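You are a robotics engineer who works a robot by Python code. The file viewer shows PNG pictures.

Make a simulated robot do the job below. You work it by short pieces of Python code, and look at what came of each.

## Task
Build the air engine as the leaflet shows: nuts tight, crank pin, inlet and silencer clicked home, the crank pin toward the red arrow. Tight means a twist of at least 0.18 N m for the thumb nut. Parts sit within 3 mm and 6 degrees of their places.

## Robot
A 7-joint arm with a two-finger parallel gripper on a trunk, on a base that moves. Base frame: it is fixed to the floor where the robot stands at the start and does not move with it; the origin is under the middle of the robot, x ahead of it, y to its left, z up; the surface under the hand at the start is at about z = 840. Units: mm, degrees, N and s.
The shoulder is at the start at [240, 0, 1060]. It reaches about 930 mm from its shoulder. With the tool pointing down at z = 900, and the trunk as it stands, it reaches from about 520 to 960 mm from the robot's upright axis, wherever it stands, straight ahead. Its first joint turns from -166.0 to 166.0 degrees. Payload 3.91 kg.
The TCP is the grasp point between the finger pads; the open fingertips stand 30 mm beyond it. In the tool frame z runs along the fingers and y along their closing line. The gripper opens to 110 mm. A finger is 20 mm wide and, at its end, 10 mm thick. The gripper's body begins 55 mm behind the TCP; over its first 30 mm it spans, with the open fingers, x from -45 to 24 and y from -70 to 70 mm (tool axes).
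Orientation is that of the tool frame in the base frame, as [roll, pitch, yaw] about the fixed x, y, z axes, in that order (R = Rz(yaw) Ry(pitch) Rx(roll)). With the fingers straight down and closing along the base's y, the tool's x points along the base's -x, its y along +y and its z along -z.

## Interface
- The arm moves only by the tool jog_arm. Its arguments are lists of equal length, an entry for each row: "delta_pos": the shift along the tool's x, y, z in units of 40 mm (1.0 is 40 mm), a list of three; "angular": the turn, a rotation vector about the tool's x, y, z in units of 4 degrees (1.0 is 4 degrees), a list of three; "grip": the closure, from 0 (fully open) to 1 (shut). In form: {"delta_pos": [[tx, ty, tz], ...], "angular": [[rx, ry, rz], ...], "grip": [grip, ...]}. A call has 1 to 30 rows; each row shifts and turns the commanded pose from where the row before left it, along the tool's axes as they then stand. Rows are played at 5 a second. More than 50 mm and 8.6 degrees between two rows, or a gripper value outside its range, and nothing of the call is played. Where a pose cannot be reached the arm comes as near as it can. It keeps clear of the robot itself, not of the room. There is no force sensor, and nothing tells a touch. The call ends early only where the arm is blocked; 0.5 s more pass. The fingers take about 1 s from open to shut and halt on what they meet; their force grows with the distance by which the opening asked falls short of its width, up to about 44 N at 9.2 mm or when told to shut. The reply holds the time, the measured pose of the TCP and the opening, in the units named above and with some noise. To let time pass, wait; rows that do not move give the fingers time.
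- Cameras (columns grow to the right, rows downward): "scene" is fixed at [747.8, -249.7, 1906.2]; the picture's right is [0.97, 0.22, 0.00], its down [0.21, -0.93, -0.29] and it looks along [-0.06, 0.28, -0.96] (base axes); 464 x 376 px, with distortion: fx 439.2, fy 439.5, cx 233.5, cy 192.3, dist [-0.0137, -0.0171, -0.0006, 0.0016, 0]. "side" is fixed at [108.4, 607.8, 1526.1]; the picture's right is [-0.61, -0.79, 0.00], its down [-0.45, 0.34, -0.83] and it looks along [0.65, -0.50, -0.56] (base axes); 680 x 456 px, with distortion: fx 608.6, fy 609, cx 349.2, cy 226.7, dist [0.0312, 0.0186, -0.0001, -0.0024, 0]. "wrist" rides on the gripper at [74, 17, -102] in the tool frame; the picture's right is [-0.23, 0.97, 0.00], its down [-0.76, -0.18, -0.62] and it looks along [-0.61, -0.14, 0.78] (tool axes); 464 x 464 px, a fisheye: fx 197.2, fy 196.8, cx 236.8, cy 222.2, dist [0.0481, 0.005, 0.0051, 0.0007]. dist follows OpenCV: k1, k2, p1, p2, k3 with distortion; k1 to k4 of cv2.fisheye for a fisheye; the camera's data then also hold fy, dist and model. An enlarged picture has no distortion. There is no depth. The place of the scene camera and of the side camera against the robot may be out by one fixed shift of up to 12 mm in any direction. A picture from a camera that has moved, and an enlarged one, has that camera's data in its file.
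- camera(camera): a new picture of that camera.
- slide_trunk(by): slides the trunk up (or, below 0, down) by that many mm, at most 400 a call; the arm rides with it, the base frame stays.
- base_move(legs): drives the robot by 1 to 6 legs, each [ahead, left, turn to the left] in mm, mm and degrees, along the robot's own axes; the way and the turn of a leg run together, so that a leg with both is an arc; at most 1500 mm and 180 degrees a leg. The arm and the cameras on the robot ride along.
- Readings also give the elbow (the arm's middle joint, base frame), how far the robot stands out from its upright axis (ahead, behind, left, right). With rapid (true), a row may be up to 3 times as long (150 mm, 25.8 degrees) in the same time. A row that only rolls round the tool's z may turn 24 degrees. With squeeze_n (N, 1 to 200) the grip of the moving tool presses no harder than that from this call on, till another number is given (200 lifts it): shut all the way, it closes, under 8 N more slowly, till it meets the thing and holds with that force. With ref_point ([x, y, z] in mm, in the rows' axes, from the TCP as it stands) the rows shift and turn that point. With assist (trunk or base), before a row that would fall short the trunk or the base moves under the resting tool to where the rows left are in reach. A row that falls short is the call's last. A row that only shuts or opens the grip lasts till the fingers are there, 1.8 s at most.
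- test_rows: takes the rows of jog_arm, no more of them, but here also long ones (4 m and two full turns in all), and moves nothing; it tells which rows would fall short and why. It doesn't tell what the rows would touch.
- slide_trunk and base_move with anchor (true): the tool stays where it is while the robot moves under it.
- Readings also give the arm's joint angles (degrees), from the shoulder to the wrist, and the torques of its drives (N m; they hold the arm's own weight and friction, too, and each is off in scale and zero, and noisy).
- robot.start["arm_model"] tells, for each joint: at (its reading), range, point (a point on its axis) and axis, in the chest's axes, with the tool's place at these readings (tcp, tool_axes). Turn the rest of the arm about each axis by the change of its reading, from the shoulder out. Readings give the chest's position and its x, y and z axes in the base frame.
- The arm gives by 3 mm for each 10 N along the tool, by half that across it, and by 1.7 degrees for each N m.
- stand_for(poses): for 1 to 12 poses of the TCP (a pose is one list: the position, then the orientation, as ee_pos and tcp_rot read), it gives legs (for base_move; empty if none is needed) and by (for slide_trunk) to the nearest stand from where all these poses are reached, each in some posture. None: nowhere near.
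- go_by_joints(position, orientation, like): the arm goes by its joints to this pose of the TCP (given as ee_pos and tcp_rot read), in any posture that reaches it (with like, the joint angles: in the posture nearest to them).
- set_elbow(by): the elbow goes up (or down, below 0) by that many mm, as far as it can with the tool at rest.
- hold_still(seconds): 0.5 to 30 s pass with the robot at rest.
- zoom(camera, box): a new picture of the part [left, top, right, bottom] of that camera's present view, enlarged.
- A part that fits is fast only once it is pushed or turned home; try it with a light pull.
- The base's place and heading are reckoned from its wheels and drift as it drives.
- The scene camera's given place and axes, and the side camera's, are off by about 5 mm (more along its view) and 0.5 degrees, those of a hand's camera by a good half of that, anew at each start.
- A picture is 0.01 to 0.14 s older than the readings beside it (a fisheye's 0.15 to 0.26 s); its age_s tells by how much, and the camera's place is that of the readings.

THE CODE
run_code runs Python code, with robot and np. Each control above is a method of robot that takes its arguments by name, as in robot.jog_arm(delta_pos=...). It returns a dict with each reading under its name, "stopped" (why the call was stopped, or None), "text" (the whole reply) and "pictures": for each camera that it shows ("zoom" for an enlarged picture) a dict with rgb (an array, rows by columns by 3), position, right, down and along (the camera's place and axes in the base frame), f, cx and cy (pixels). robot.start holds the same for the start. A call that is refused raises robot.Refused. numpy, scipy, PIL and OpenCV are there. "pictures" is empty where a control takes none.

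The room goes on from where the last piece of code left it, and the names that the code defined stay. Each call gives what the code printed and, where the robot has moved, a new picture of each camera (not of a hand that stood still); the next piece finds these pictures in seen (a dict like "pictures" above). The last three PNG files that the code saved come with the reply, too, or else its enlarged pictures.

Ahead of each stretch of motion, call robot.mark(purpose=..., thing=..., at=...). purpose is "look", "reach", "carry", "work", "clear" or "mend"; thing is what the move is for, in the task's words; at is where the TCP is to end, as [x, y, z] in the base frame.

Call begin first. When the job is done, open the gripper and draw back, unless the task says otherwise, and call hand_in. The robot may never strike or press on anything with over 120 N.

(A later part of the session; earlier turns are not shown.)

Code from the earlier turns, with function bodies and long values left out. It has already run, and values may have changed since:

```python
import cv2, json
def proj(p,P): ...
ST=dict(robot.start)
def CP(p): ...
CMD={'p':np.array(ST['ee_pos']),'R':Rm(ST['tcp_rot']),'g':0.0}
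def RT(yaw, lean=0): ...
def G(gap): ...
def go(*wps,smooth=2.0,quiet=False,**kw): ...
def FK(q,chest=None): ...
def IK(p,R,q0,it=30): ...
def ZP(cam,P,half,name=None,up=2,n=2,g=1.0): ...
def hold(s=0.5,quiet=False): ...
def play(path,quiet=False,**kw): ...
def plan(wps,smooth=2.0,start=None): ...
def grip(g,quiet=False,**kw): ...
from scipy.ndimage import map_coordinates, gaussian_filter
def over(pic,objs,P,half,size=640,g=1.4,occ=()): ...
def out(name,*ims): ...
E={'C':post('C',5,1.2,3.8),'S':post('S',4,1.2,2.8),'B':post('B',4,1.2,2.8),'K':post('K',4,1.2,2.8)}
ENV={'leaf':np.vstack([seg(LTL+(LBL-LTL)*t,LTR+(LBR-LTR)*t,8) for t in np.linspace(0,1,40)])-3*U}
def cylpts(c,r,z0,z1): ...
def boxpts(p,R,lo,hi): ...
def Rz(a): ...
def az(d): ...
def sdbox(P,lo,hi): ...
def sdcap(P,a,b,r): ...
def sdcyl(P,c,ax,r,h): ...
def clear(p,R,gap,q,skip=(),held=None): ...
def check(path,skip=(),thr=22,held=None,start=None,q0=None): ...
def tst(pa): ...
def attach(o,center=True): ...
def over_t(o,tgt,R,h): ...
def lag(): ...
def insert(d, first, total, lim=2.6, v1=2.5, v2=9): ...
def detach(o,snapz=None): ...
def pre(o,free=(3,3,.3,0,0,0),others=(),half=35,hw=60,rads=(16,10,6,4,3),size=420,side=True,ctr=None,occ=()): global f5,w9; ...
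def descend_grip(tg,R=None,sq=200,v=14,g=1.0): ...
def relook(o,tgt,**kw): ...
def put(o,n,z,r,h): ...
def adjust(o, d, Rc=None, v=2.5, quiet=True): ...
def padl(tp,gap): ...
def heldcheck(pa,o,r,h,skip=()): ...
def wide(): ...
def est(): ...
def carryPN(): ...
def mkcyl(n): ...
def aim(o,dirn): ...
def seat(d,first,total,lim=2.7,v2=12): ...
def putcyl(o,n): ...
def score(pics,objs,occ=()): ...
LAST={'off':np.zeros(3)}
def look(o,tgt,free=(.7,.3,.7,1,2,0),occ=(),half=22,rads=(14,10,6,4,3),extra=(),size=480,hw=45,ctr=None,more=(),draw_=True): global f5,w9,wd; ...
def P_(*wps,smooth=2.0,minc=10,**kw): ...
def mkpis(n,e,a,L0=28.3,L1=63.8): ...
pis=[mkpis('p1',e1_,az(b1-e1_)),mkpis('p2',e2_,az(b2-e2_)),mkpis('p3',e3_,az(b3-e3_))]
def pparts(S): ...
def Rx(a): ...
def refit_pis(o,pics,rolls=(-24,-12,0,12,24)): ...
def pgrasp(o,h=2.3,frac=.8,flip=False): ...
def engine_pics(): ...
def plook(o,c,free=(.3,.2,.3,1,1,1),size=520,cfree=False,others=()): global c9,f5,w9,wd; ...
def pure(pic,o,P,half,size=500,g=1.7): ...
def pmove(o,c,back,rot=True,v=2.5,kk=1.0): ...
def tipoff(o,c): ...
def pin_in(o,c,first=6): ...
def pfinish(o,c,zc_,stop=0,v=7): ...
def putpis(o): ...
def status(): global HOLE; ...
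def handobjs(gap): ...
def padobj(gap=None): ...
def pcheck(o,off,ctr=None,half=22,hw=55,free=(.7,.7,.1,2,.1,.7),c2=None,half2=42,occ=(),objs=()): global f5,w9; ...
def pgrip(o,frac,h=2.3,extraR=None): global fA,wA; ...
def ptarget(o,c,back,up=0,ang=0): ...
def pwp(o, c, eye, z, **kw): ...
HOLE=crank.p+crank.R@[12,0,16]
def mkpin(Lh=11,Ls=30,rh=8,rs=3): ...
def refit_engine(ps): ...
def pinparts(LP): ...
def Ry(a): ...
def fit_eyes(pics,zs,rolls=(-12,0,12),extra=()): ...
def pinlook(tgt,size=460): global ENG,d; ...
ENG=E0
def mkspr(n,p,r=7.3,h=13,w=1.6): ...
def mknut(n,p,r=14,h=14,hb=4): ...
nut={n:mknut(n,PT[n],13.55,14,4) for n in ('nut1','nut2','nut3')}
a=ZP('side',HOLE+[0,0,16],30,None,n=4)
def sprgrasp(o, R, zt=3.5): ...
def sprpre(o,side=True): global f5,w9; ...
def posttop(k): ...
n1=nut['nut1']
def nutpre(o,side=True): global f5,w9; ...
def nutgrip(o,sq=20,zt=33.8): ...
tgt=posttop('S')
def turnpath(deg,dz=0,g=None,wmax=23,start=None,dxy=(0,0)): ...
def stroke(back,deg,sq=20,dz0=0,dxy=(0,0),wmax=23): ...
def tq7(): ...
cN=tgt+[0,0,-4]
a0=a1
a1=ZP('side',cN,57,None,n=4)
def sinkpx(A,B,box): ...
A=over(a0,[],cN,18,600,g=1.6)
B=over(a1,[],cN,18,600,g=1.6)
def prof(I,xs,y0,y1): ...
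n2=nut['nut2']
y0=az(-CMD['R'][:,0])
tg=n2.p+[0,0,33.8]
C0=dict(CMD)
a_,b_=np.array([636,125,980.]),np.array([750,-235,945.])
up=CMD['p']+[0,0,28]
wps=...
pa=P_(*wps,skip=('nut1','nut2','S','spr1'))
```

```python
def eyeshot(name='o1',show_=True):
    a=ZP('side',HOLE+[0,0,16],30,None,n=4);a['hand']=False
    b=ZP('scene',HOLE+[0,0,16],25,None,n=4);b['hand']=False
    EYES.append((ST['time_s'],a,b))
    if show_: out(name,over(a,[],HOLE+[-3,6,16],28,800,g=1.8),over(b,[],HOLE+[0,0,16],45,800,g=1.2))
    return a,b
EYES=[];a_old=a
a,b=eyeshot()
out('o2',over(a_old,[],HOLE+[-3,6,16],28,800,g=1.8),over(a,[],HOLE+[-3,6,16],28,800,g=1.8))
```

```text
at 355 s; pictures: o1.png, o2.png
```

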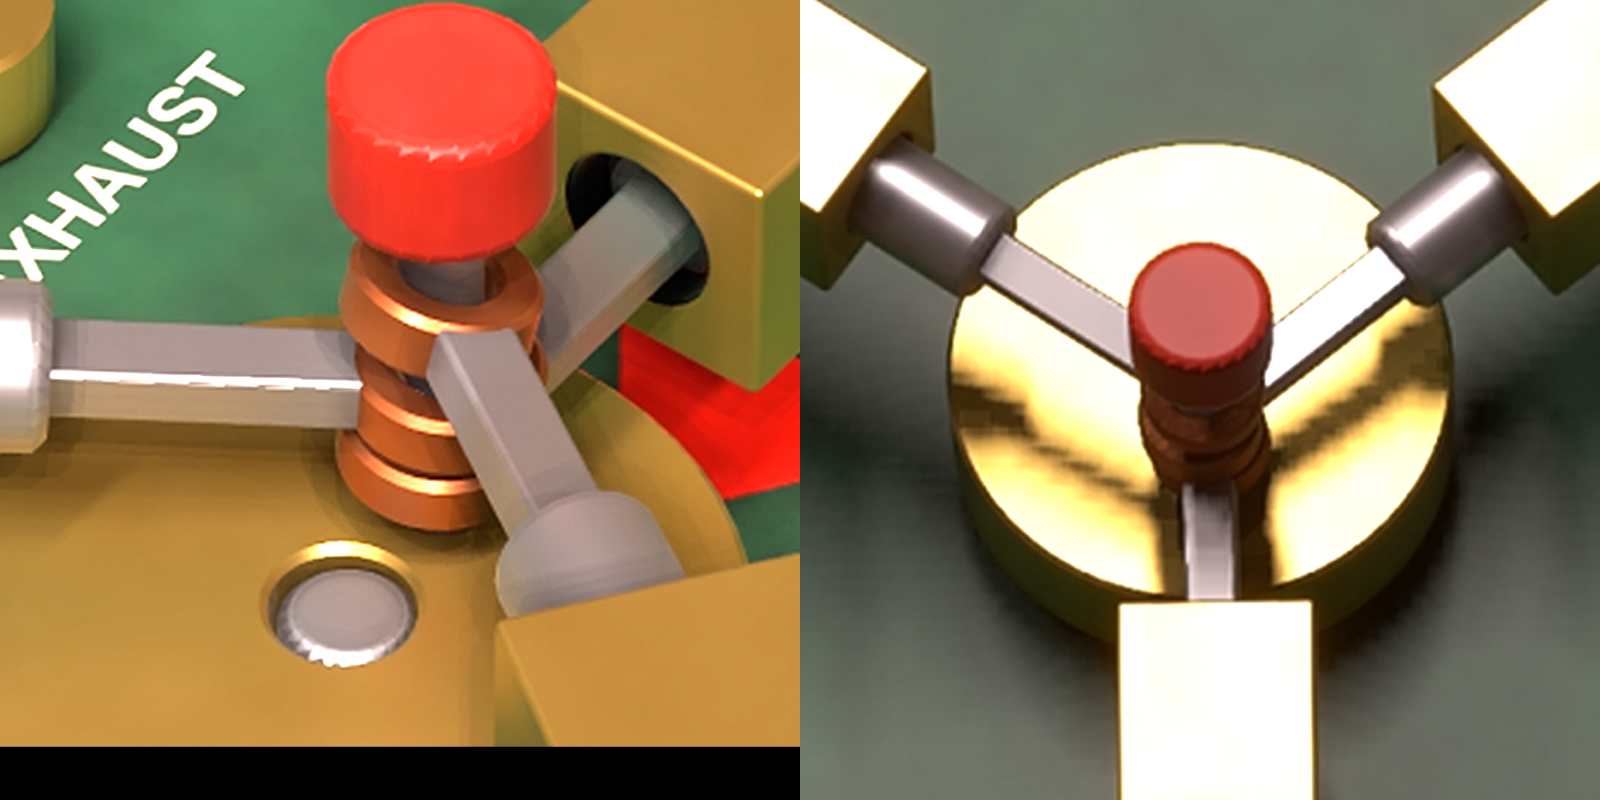

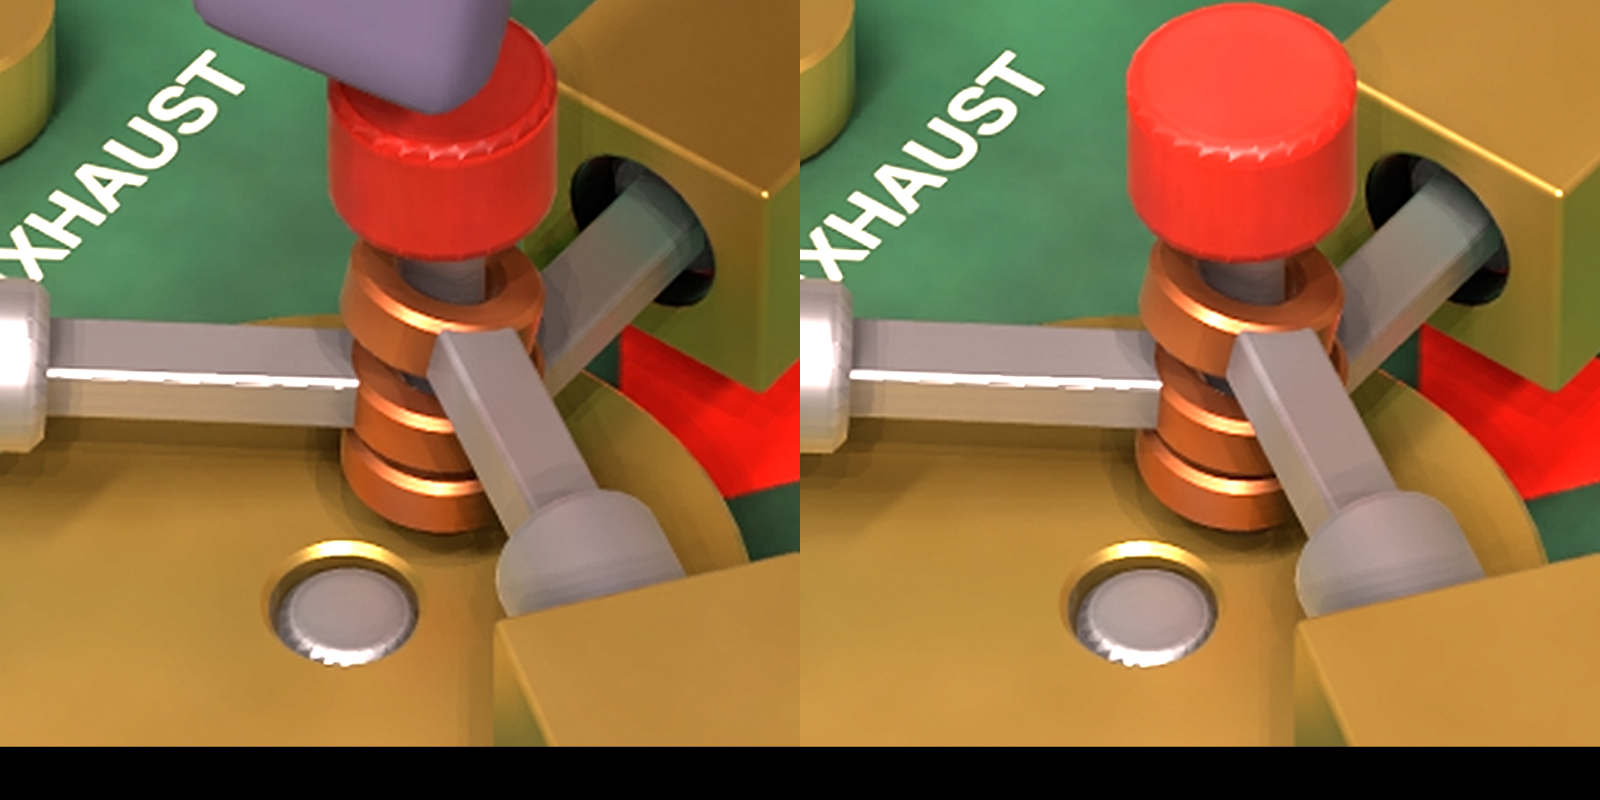

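```python
nutgrip(n2,sq=200)
tgt=posttop('K')
def carry2(yaw):
    Rp=RT(yaw,0);hv=over_t(n2,tgt,Rp,6)
    return [dict(p=CMD['p']+[-3,5,28],R=RT(-102,0),v=20,w=8.4),dict(p=[640,-40,975],R=RT(-15,0),v=42,w=8.4),dict(p=hv+[2,-28,14],R=RT(yaw-8,0),v=42,w=8.4),dict(p=hv+[0,-3,5],R=Rp,v=20,w=8.4),dict(p=hv,v=8)]
q=check(plan(carry2(75)),skip=('nut2',));yaw=75+(q[6]+153)*.9;print(yaw)
pa=P_(*carry2(yaw),skip=('nut2',));tst(pa)
robot.mark(purpose='carry',thing='thumb nut',at=over_t(n2,tgt,RT(yaw,0),-8).round(1).tolist())
play(pa);hold(quiet=True)
d=look(n2,tgt,free=(.7,.3,.7,1,2,0),half=26,hw=50)
```

```text
t 357.2 pos [ 766.7 -266.7  886.1] err [-0.58 -2.57 -1.28] [ 0.25 -0.2   0.2 ] cam [ 0.2 -0.4 -0.2] gap 26.6 q [67.7, 89.8, -85.1, 81.8, -90.7, 94.6, -56.1] tq [0.02, 24.18, 10.23, 0.71, -0.11, 0.12, -0.08] elb [409.5, -320.0, 1063.1] 
nut2 in hand [ 0.5   0.   33.81]
26 rows; ik 0.0 q [  21.   96.  -71.  124.  -74.  102. -149.] q7 -149 -57 elbow [ 586.  -96. 1108.] {}
78.62669695105427
27 rows; ik 0.0 q [  21.   96.  -71.  124.  -74.  102. -152.] q7 -152 -57 elbow [ 586.  -95. 1106.] {}
every row is in reach
t 362.9 pos [520.9 250.  983.9] err [-0.94 -0.51 -1.71] [-0.02 -0.1  -0.23] cam [-1.   0.9 -0. ] gap 26.6 q [22.2, 99.5, -73.4, 124.5, -72.7, 98.1, -153.5] tq [0.38, 16.29, 9.22, -0.84, -0.18, 0.04, -0.11] elb [578.6, -100.9, 1129.4] 
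nut2 in hand [ 0.23  0.1  34.43] world [521.81 249.47 950.19] axis [0.01 0.01 1.  ] yaw -171.7 to target [ 0.02  1.04 -4.37] | hand-cmd [ 0.12 -0.74 -1.  ] scores [np.float64(0.65), np.float64(0.65), np.float64(0.65)] [0.75 0.6  0.61]
at 363 s; pictures: scene, wrist, side, o1.png
```

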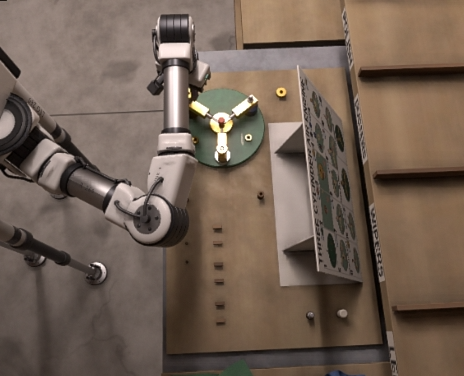

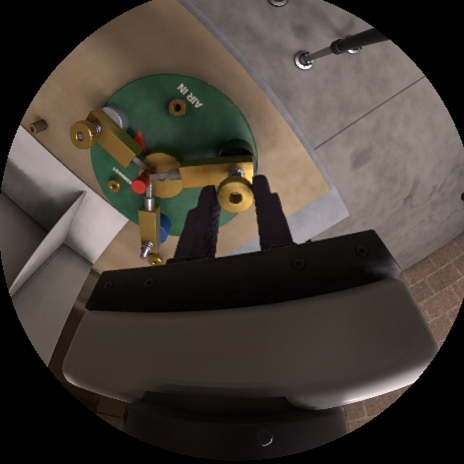

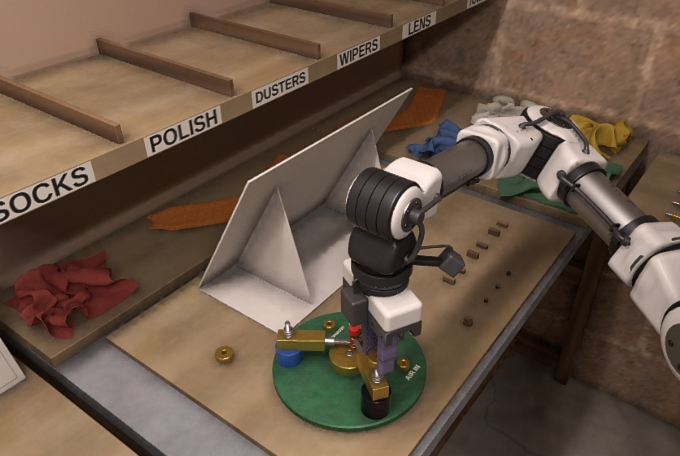

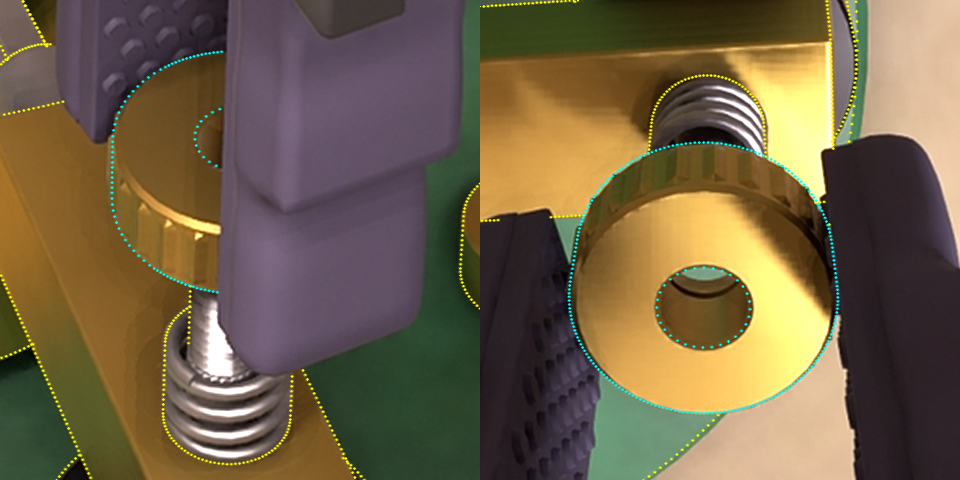

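```python
def nutseat(o,tgt,d):
    p0=CMD['p'].copy()
    go(dict(p=p0+[d[0],d[1],max(-1.5,d[2]+1.5)],v=1.5),dict(p=p0+[d[0],d[1],d[2]-4],v=2.5),smooth=1,quiet=True);print('lag',lag())
    if lag()[2]-LAST['off'][2]>2.6: print('held up');return False
    go(dict(p=p0+[d[0],d[1],d[2]-9.6],v=3),smooth=1,quiet=True);print('lag',lag(),ST['joint torques']);return True
ok=nutseat(n2,tgt,d)
d=look(n2,tgt,half=26,hw=50,free=(.2,.1,.2,.4,.4,0))
pa=turnpath(306,-1.2);check(pa,skip=('nut2','K','spr3'),thr=40);tst(pa)
```

```text
lag [-1.22 -1.74 -1.57]
lag [-1.42 -0.47  0.78] [-0.14, 15.37, 6.88, -0.37, 0.01, 0.06, -0.09]
nut2 in hand [ 0.16  0.07 34.49] world [521.66 250.4  937.39] axis [0.01 0.01 1.  ] yaw -171.3 to target [0.17 0.11 8.42] | hand-cmd [-0.13 -0.9   0.24] scores [np.float64(0.64), np.float64(0.64), np.float64(0.64)] [0.76 0.56 0.59]
15 rows; ik 0.0 q [ 26. 124. -87. 125. -60.  73. 143.] q7 -143 143 elbow [ 523. -100. 1262.] {'fing/cylC': (20, 14)}
every row is in reach
at 366 s; pictures: scene, wrist, side, o1.png
```

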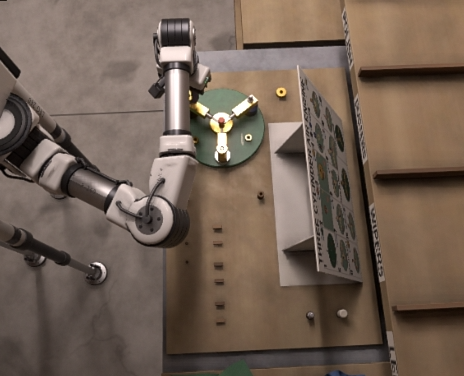

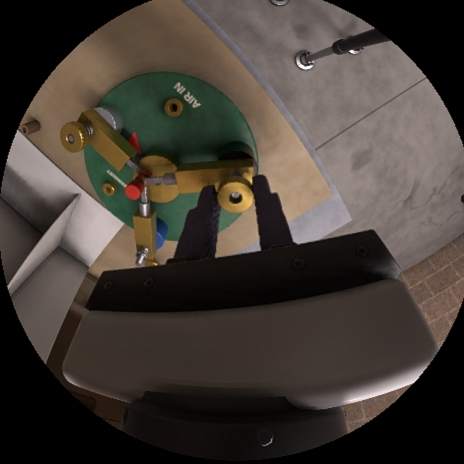

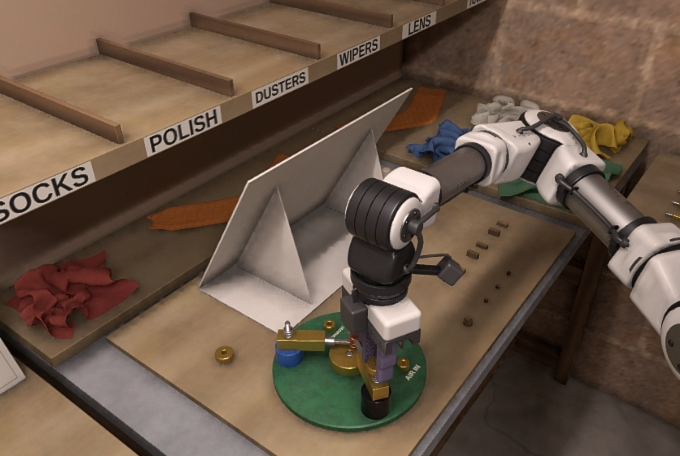

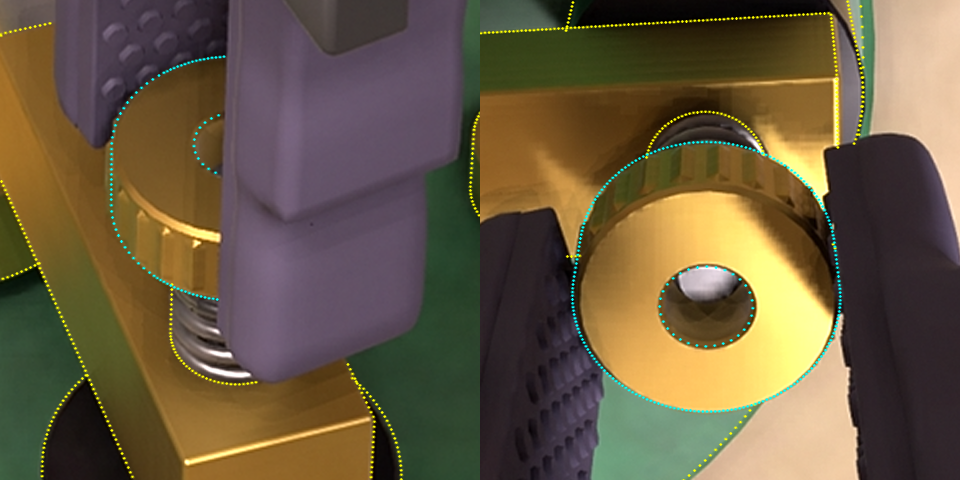

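```python
robot.mark(purpose='work',thing='thumb nut',at=(CMD['p']+[0,0,-5]).round(1).tolist())
play(turnpath(312,-1.2));tot=312
d=look(n2,tgt,half=26,hw=50,free=(.5,.2,.5,1,1,0));print(lag(),ST['joint torques'])
```

```text
t 369.1 pos [521.2 249.6 971.7] err [-0.66 -1.95  1.26] [-0.04 -0.28  0.17] cam [-1.2  0.   0.2] gap 26.6 q [25.0, 112.2, -81.3, 125.2, -67.2, 84.1, 153.9] tq [-1.21, 15.06, 8.66, -0.33, 0.53, -0.27, -0.04] elb [557.6, -108.6, 1200.4] 
nut2 in hand [ 0.13  0.09 34.56] world [521.84 250.58 936.33] axis [-0.    0.01  1.  ] yaw -122.7 to target [-0.01 -0.07  9.49] | hand-cmd [-0.25 -0.57  0.44] scores [np.float64(0.66), np.float64(0.66), np.float64(0.66)] [0.75 0.62 0.61]
[-1.05 -2.14  1.58] [-1.21, 15.06, 8.66, -0.33, 0.53, -0.27, -0.04]
at 369 s; pictures: scene, wrist, side, o1.png
```

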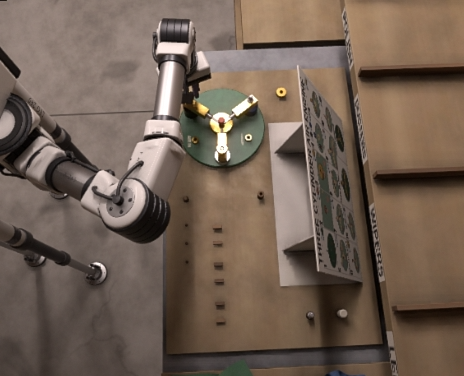

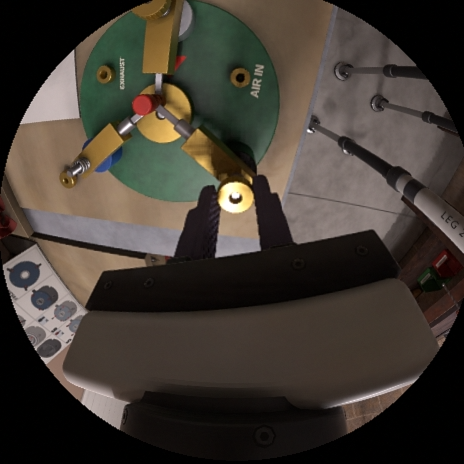

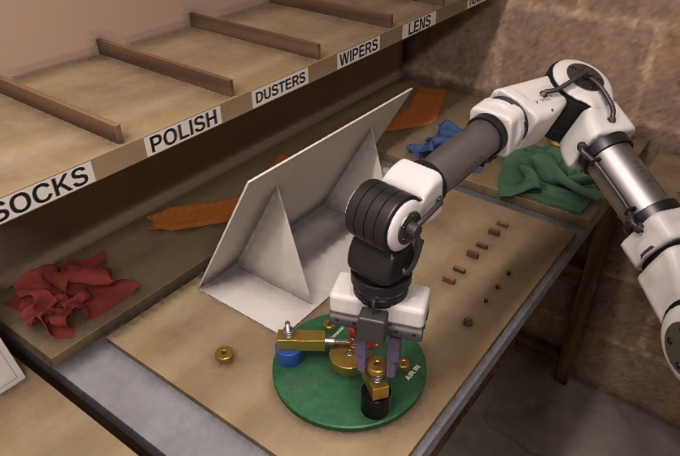

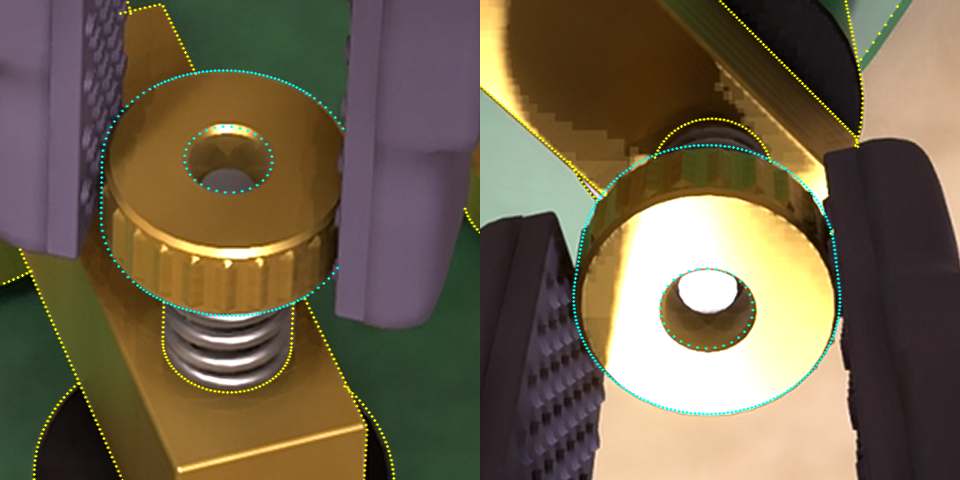

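```python
for i in range(3):
    t7=stroke(312,312,sq=200,dz0=.3 if i==0 else 0);tot+=312
    if t7>.12: break
d=look(n2,tgt,half=26,hw=50,free=(.5,.2,1,1,1,0),draw_=False)
if t7<=.12:
    t7=stroke(290,280,sq=200);tot+=280
d=look(n2,tgt,half=26,hw=50,free=(.5,.2,1,1,1,0));print(tot,ST['joint torques'])
cN=tgt+[0,0,-4];a0=ZP('side',cN,57,None,n=4)
```

```text
t 377.1 gap 26.0 26.0 q7 -152.6 154.9 tq [-1.45, 15.62, 9.63, -1.01, 0.21, -0.53, -0.02] lag [-0.9 -2.7 -0.8] elbow [559.8, -111.1, 1184.7]
t 385.4 gap 26.8 26.8 q7 -153.2 154.9 tq [-1.81, 14.18, 9.55, -0.81, 0.49, -0.57, -0.07] lag [-1.5 -2.4 -2. ] elbow [558.0, -108.8, 1191.5]
t 393.4 gap 26.4 26.3 q7 -152.9 155.7 tq [-1.4, 15.88, 10.37, -1.08, 0.47, -0.02, 0.03] lag [-2.3 -1.9 -2.3] elbow [561.0, -110.9, 1181.9]
nut2 in hand [-0.89 -0.06 33.65] world [521.12 251.55 934.29] axis [ 0. -0.  1.] yaw -123.0 to target [ 0.72 -1.04 11.52] | hand-cmd [-0.56 -0.61  0.45] scores [np.float64(0.43), np.float64(0.38), np.float64(0.44)] [0.31 0.45 0.56]
t 401.2 gap 26.6 26.3 q7 -131.5 145.1 tq [1.38, 16.21, 8.33, -1.41, -0.02, 0.6, 0.38] lag [-1.9 -1.2 -2.1] elbow [566.8, -108.6, 1177.1]
nut2 in hand [-0.12 -0.05 33.9 ] world [522.12 251.07 932.16] axis [ 0.   -0.02  1.  ] yaw -111.8 to target [-0.28 -0.56 13.66] | hand-cmd [ 0.09 -0.84 -0.47] scores [np.float64(0.46), np.float64(0.43), np.float64(0.46)] [0.37 0.55 0.46]
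1528 [1.38, 16.21, 8.33, -1.41, -0.02, 0.6, 0.38]
at 401 s; pictures: scene, wrist, side, o1.png
```

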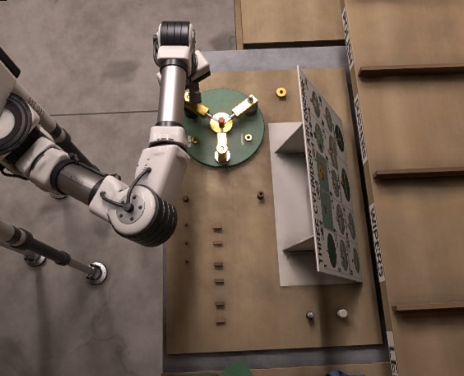

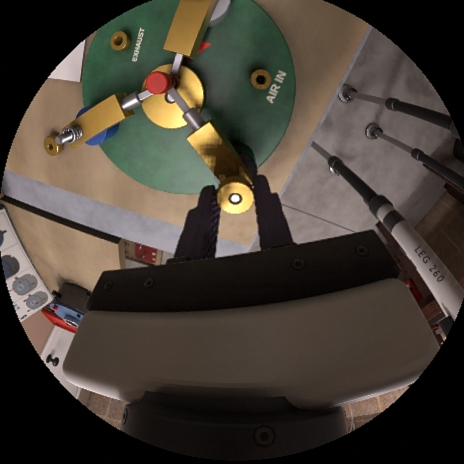

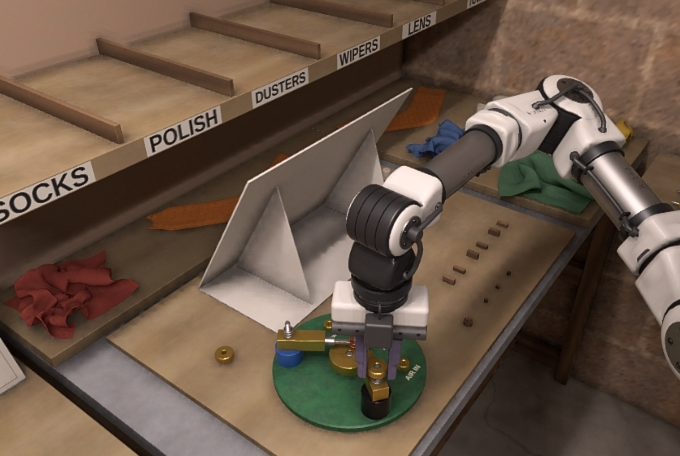

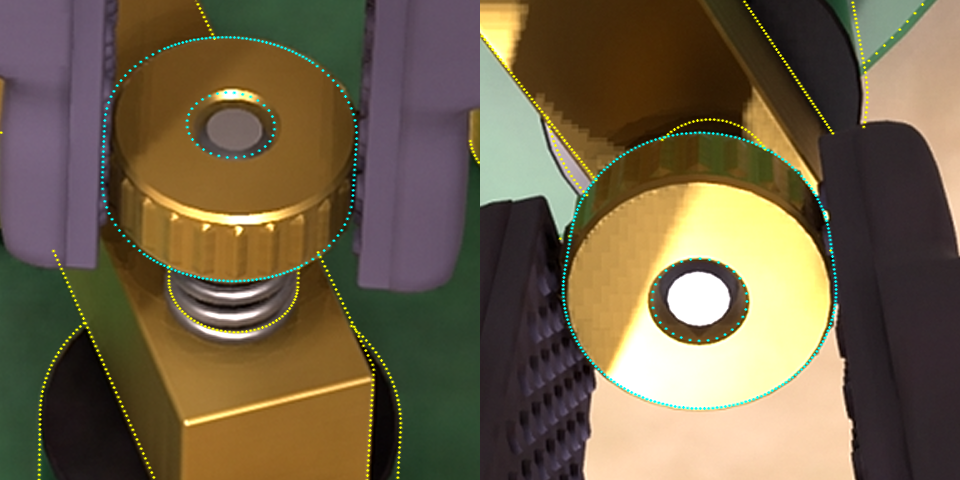

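```python
ea,eb,ec=engine_pics()
print([o.name for o in ENG])
out('o1',over(ea,[o for o in ENG],E['plate'].p+[0,0,10],125,900,g=1.5),over(ec,[o for o in ENG],E['plate'].p+[0,0,10],125,900,g=1.2))
```

```text
['S', 'B', 'K', 'air', 'exh', 'tri', 'plate', 'crank', 'silver', 'blue', 'black', 'cylC', 'cylA', 'cylB', 'p1', 'p2', 'p3', 'pin', 'spr1', 'spr2', 'spr3', 'nut1']
at 401 s; pictures: o1.png
```

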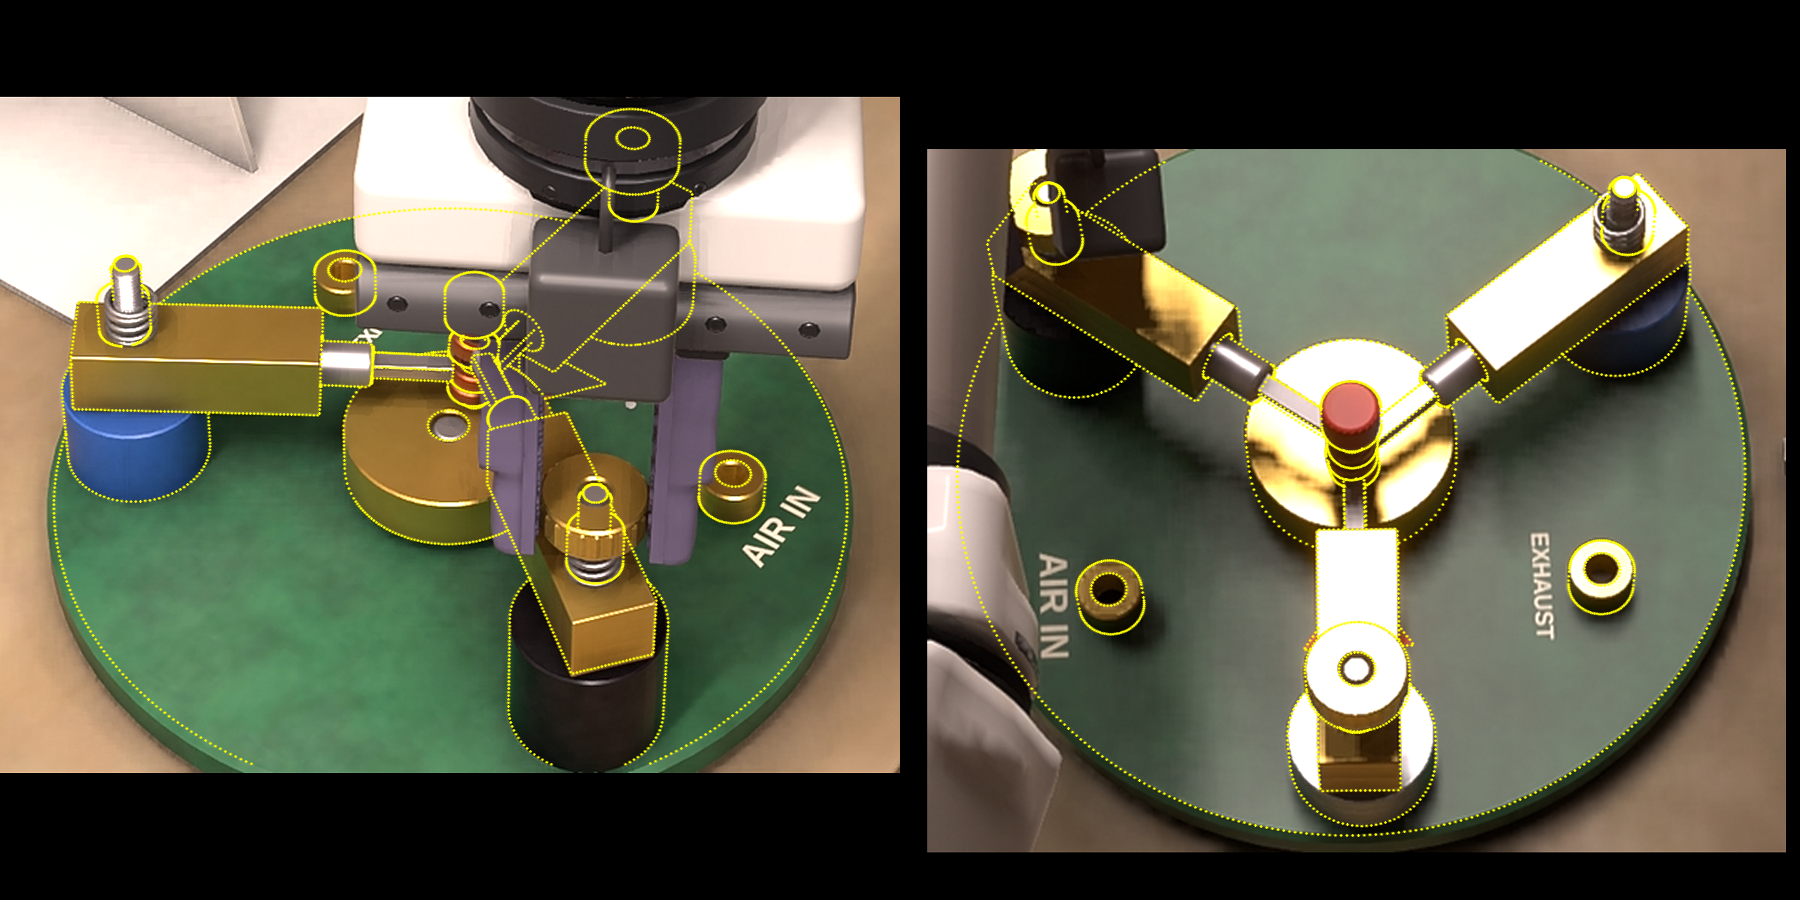

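```python
n3=nut['nut3'];tB=posttop('B')
q=np.array(ST['joint angles']);y0=az(-CMD['R'][:,0])-360;print(y0)
qq=q.copy()
for t in np.linspace(0,1,10): qq,e=IK(CMD['p']*(1-t)+t*(tB+[0,0,25]),CMD['R'],qq)
print('at B')
for yaw in range(-250,70,15):
    for z in (25.5,):
        p=tB+[0,0,z];qq,e=IK(p,RT(yaw,0),qq,it=60);c=clear(p,RT(yaw,0),36,qq,('B','spr2','nut3','cylA'))
        print(yaw,qq.round(0),FK(qq)[2][3].round(0),{k:round(float(v),1) for k,v in c.items() if v<25})
print('at nut3')
qq=q.copy()
for t in np.linspace(0,1,10): qq,e=IK(CMD['p']*(1-t)+t*(n3.p+[0,0,34]),CMD['R'],qq)
for yaw in range(-220,30,30):
    for z in (34,70):
        p=n3.p+[0,0,z];qq,e=IK(p,RT(yaw,0),qq,it=60);c=clear(p,RT(yaw,0),37,qq,('nut3',))
        print(yaw,z,qq.round(0),FK(qq)[2][3].round(0),{k:round(float(v),1) for k,v in c.items() if v<25})
```

```text
-223.37330304894564
at B
-250 [ 16. 107. -89.  97. -73.  89. 151.] [ 580.  -58. 1166.] {}
-235 [ 16. 106. -88.  97. -74.  90. 137.] [ 582.  -58. 1159.] {}
-220 [ 15. 105. -87.  97. -75.  91. 122.] [ 584.  -59. 1153.] {}
-205 [ 15. 104. -86.  97. -76.  92. 107.] [ 585.  -59. 1147.] {('cam', 'leaf'): 15.7}
-190 [ 15. 103. -85.  97. -77.  93.  92.] [ 587.  -59. 1141.] {('cam', 'leaf'): 3.6}
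-175 [ 15. 102. -85.  97. -78.  94.  78.] [ 588.  -59. 1136.] {('cam', 'leaf'): 1.4}
-160 [ 15. 101. -84.  97. -79.  95.  63.] [ 589.  -58. 1131.] {('cam', 'leaf'): 1.6}
-145 [ 15. 100. -83.  97. -79.  96.  48.] [ 590.  -58. 1126.] {('cam', 'leaf'): 24.3}
-130 [ 15.  99. -82.  97. -80.  96.  33.] [ 591.  -58. 1122.] {}
-115 [ 15.  98. -82.  97. -81.  97.  18.] [ 592.  -57. 1118.] {}
-100 [ 15.  98. -81.  97. -81.  98.   3.] [ 592.  -57. 1114.] {}
-85 [ 15.  97. -81.  97. -82.  98. -12.] [ 593.  -56. 1110.] {}
-70 [ 15.  96. -80.  97. -82.  99. -27.] [ 593.  -56. 1107.] {}
-55 [ 14.  96. -80.  97. -83. 100. -41.] [ 594.  -55. 1104.] {}
-40 [ 14.  95. -79.  97. -83. 100. -56.] [ 594.  -55. 1101.] {}
-25 [ 14.  95. -79.  97. -84. 101. -71.] [ 595.  -55. 1098.] {}
-10 [ 14.  94. -78.  97. -84. 101. -86.] [ 595.  -54. 1095.] {}
5 [  14.   94.  -78.   97.  -85.  101. -101.] [ 595.  -54. 1093.] {}
20 [  14.   94.  -78.   97.  -85.  102. -116.] [ 596.  -53. 1090.] {}
35 [  14.   93.  -77.   97.  -85.  102. -131.] [ 596.  -53. 1088.] {}
50 [  14.   93.  -77.   97.  -86.  103. -146.] [ 596.  -52. 1086.] {}
65 [  14.   93.  -77.   97.  -86.  103. -161.] [ 596.  -52. 1084.] {}
at nut3
-220 34 [  1.  98. -96.  74. -81.  87. 113.] [ 597.   31. 1106.] {('cam', 'leaf'): -1.0, ('wrist', 'leaf'): 15.1, ('arm', 'leaf'): 9.9}
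-220 70 [  1. 100. -94.  73. -79.  90. 112.] [ 594.   32. 1123.] {('cam', 'leaf'): -10.2, ('wrist', 'leaf'): 24.4, ('arm', 'leaf'): 5.5, ('wrist', 'shelf'): 22.4}
-190 34 [  1.  97. -94.  74. -82.  88.  83.] [ 597.   31. 1101.] {('cam', 'leaf'): 3.2, ('wrist', 'leaf'): 15.2, ('arm', 'leaf'): 10.1}
-190 70 [  1. 100. -92.  73. -80.  90.  82.] [ 595.   32. 1119.] {('cam', 'leaf'): 9.1, ('wrist', 'leaf'): 24.5, ('arm', 'leaf'): 5.2, ('wrist', 'shelf'): 22.4}
-160 34 [  1.  96. -93.  74. -83.  89.  53.] [ 598.   30. 1097.] {('wrist', 'leaf'): 15.3, ('arm', 'leaf'): 10.4}
-160 70 [  1.  99. -91.  73. -81.  91.  52.] [ 596.   32. 1114.] {('body', 'leaf'): 22.1, ('wrist', 'leaf'): 24.6, ('arm', 'leaf'): 5.0, ('wrist', 'shelf'): 22.4}
-130 34 [  1.  95. -92.  74. -84.  89.  23.] [ 598.   30. 1093.] {('wrist', 'leaf'): 15.4, ('arm', 'leaf'): 10.7}
-130 70 [  1.  98. -90.  73. -82.  92.  22.] [ 596.   31. 1110.] {('wrist', 'leaf'): 24.7, ('arm', 'leaf'): 4.8, ('wrist', 'shelf'): 22.4}
-100 34 [  1.  95. -92.  74. -85.  90.  -7.] [ 599.   30. 1089.] {('wrist', 'leaf'): 15.4, ('arm', 'leaf'): 10.9}
-100 70 [  1.  97. -90.  73. -83.  93.  -8.] [ 597.   32. 1107.] {('wrist', 'leaf'): 24.8, ('arm', 'leaf'): 4.7, ('wrist', 'shelf'): 22.4}
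-70 34 [  1.  94. -91.  74. -86.  90. -37.] [ 599.   30. 1086.] {('wrist', 'leaf'): 15.4, ('arm', 'leaf'): 11.1, ('body', 'B'): 23.6}
-70 70 [  1.  97. -89.  73. -84.  93. -37.] [ 597.   32. 1104.] {('wrist', 'leaf'): 24.8, ('arm', 'leaf'): 4.6, ('wrist', 'shelf'): 22.4}
-40 34 [  1.  94. -90.  74. -86.  91. -67.] [ 599.   30. 1083.] {('wrist', 'leaf'): 15.5, ('arm', 'leaf'): 11.2}
-40 70 [  1.  96. -88.  73. -84.  94. -67.] [ 597.   32. 1101.] {('wrist', 'leaf'): 24.9, ('arm', 'leaf'): 4.5, ('wrist', 'shelf'): 22.4}
-10 34 [  1.  93. -90.  74. -87.  91. -97.] [ 599.   30. 1081.] {('wrist', 'leaf'): 15.5, ('arm', 'leaf'): 11.4}
-10 70 [  1.  96. -88.  73. -85.  94. -97.] [ 597.   32. 1099.] {('wrist', 'leaf'): 24.9, ('arm', 'leaf'): 4.4, ('wrist', 'shelf'): 22.4}
20 34 [   1.   93.  -89.   74.  -88.   92. -127.] [ 599.   30. 1079.] {('wrist', 'leaf'): 15.5, ('arm', 'leaf'): 11.5}
20 70 [   1.   96.  -87.   73.  -86.   94. -127.] [ 598.   32. 1097.] {('body', 'leaf'): 22.1, ('wrist', 'leaf'): 24.9, ('arm', 'leaf'): 4.4, ('wrist', 'shelf'): 22.4}
at 401 s; pictures: none, as the robot has not moved
```

```python
q=np.array(ST['joint angles']);pp,RR,pts,axs=FK(q);W=CMD['p']-205*CMD['R'][:,2];el=pts[3];fa=(el-W)/np.linalg.norm(el-W)
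print(W,el,pts[4],pts[5],axs[5])
ims=[]
for cam,hw in (('scene',70),('side',130)):
    c=W+fa*70;a=ZP(cam,c,hw,None);a['hand']=False
    im=over(a,[],c,130,800,g=1.2);qc=CP(a);A=a['A']
    n=np.cross(fa,c-qc['position']);n/=np.linalg.norm(n)
    for r_,col in ((0,(255,0,0)),(30,(0,255,0)),(48,(255,255,0))):
        for s in (-1,1):
            for t in range(0,200,20):
                u=proj(qc,W+fa*t+s*r_*n)@A[:,:2].T+A[:,2];cv2.circle(im,(int(u[0]),int(u[1])),3,col,-1)
    ims.append(im)
out('o1',*ims)
L=ENV['leaf'];print(L[np.argsort(np.linalg.norm(L-[720,330,1110],axis=1))[:3]])
```

```text
[ 521.86  251.55 1171.52] [ 564.1  -108.9  1175.84] [ 571.61   11.21 1181.66] [ 519.01  249.95 1168.66] [-0.98 -0.22 -0.  ]
[[ 760.21  281.88 1118.6 ]
 [ 763.96  282.92 1111.91]
 [ 767.7   283.95 1105.23]]
at 401 s; pictures: o1.png
```

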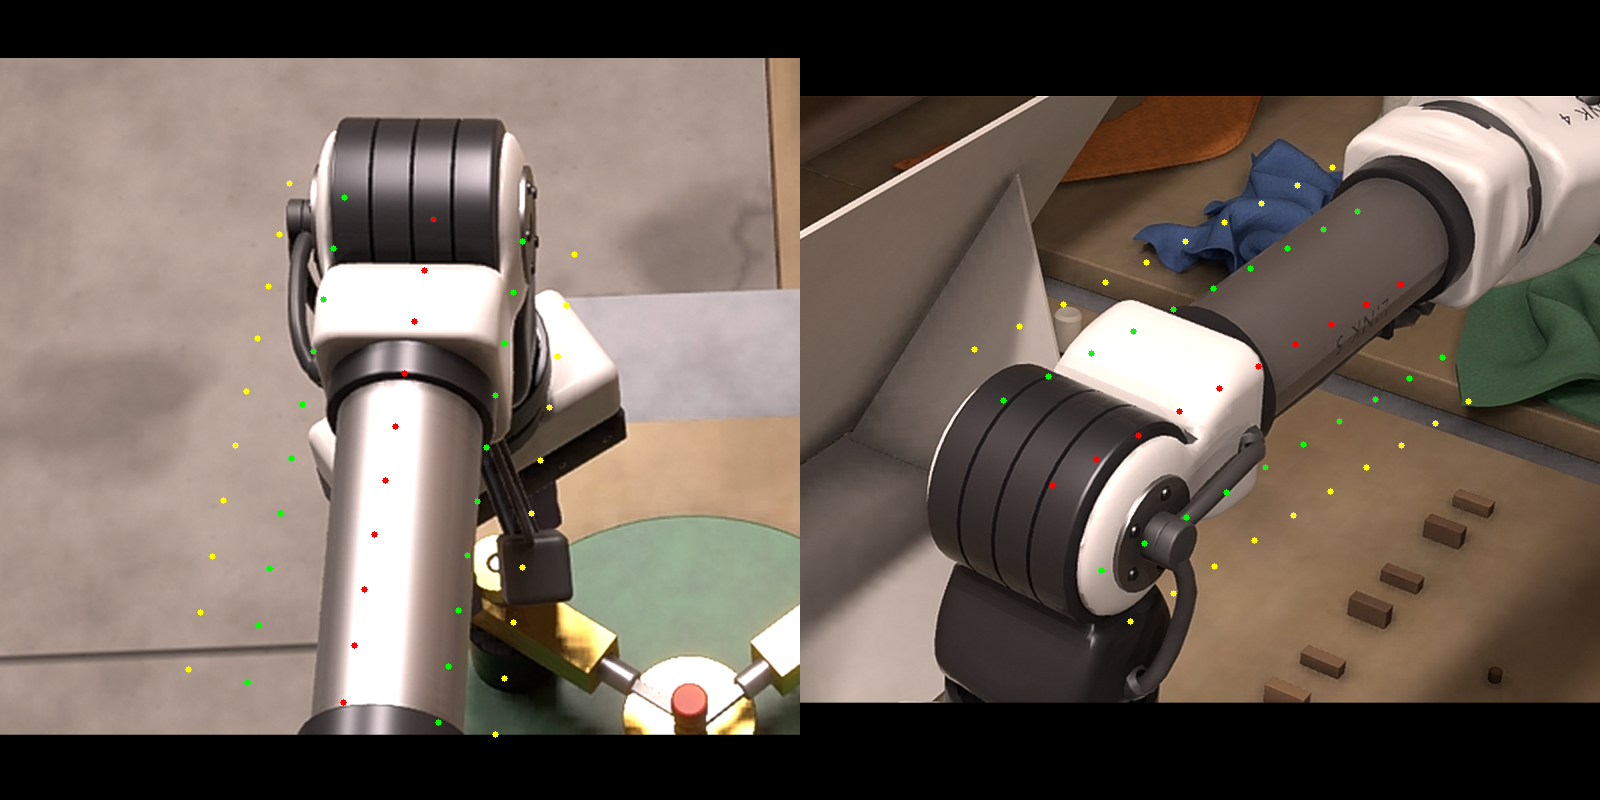

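```python
detach(n2);n2.R=np.eye(3);n2.p=np.r_[tgt[:2],tgt[2]-13.3];ENG.append(n2);ENV['nut2']=cylpts(n2.p,14,n2.p[2]+4,n2.p[2]+14)
tg=n3.p+[0,0,33.8]
C0=dict(CMD);CMD['g']=G(37)
up=CMD['p']+[0,0,25]
wps=[dict(p=up,R=RT(y0+10,0),v=18,w=8.4),dict(p=[640,350,985],R=RT(-150,0),v=42,w=8.4),dict(p=[715,378,940],R=RT(-120,0),v=36,w=8.4),dict(p=tg+[-3,3,26],R=RT(-108,0),v=20,w=8.4),dict(p=tg+[0,0,18],R=RT(-105,0),v=10,w=8.4)]
pa=P_(*wps,skip=('nut2','nut3','K','spr3'),minc=4)
CMD.update(C0)
robot.mark(purpose='clear',thing='thumb nut',at=up.round(1).tolist())
grip(G(37),quiet=True)
robot.mark(purpose='reach',thing='thumb nut',at=tg.round(1).tolist())
play(pa);hold(quiet=True);nutpre(n3)
a,b=eyeshot('o2')
c=np.array([750,300,1115.]);a=ZP('scene',c,50,None);a['hand']=False;out('o3',over(a,[],c,100,600,g=1.3))
```

```text
18 rows; ik 0.0 q [  1.  93. -87.  73. -88.  94.  -2.] q7 -2 143 elbow [ 599.   31. 1083.] {'arm/leaf': (6, 17), 'wrist/leaf': (20, 17)}
t 405.9 pos [736.6 363.6 902.2] err [-1.51 -0.2  -1.9 ] [ 0.  0. -0.] cam [-0.5 -1.9  0.8] gap 37.3 q [1.0, 94.0, -87.7, 74.2, -86.8, 93.4, -1.6] tq [0.2, 25.16, 9.96, 0.32, -0.11, 0.07, -0.03] elb [597.2, 30.7, 1086.9] 
moved [-0.05  0.14 -0.  ] hand-cmd [-1.45  0.25  0.34] score [0.46 0.71] in hand [ 0.28  1.37 52.15]
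at 406 s; pictures: scene, wrist, side, o1.png, o2.png, o3.png
```

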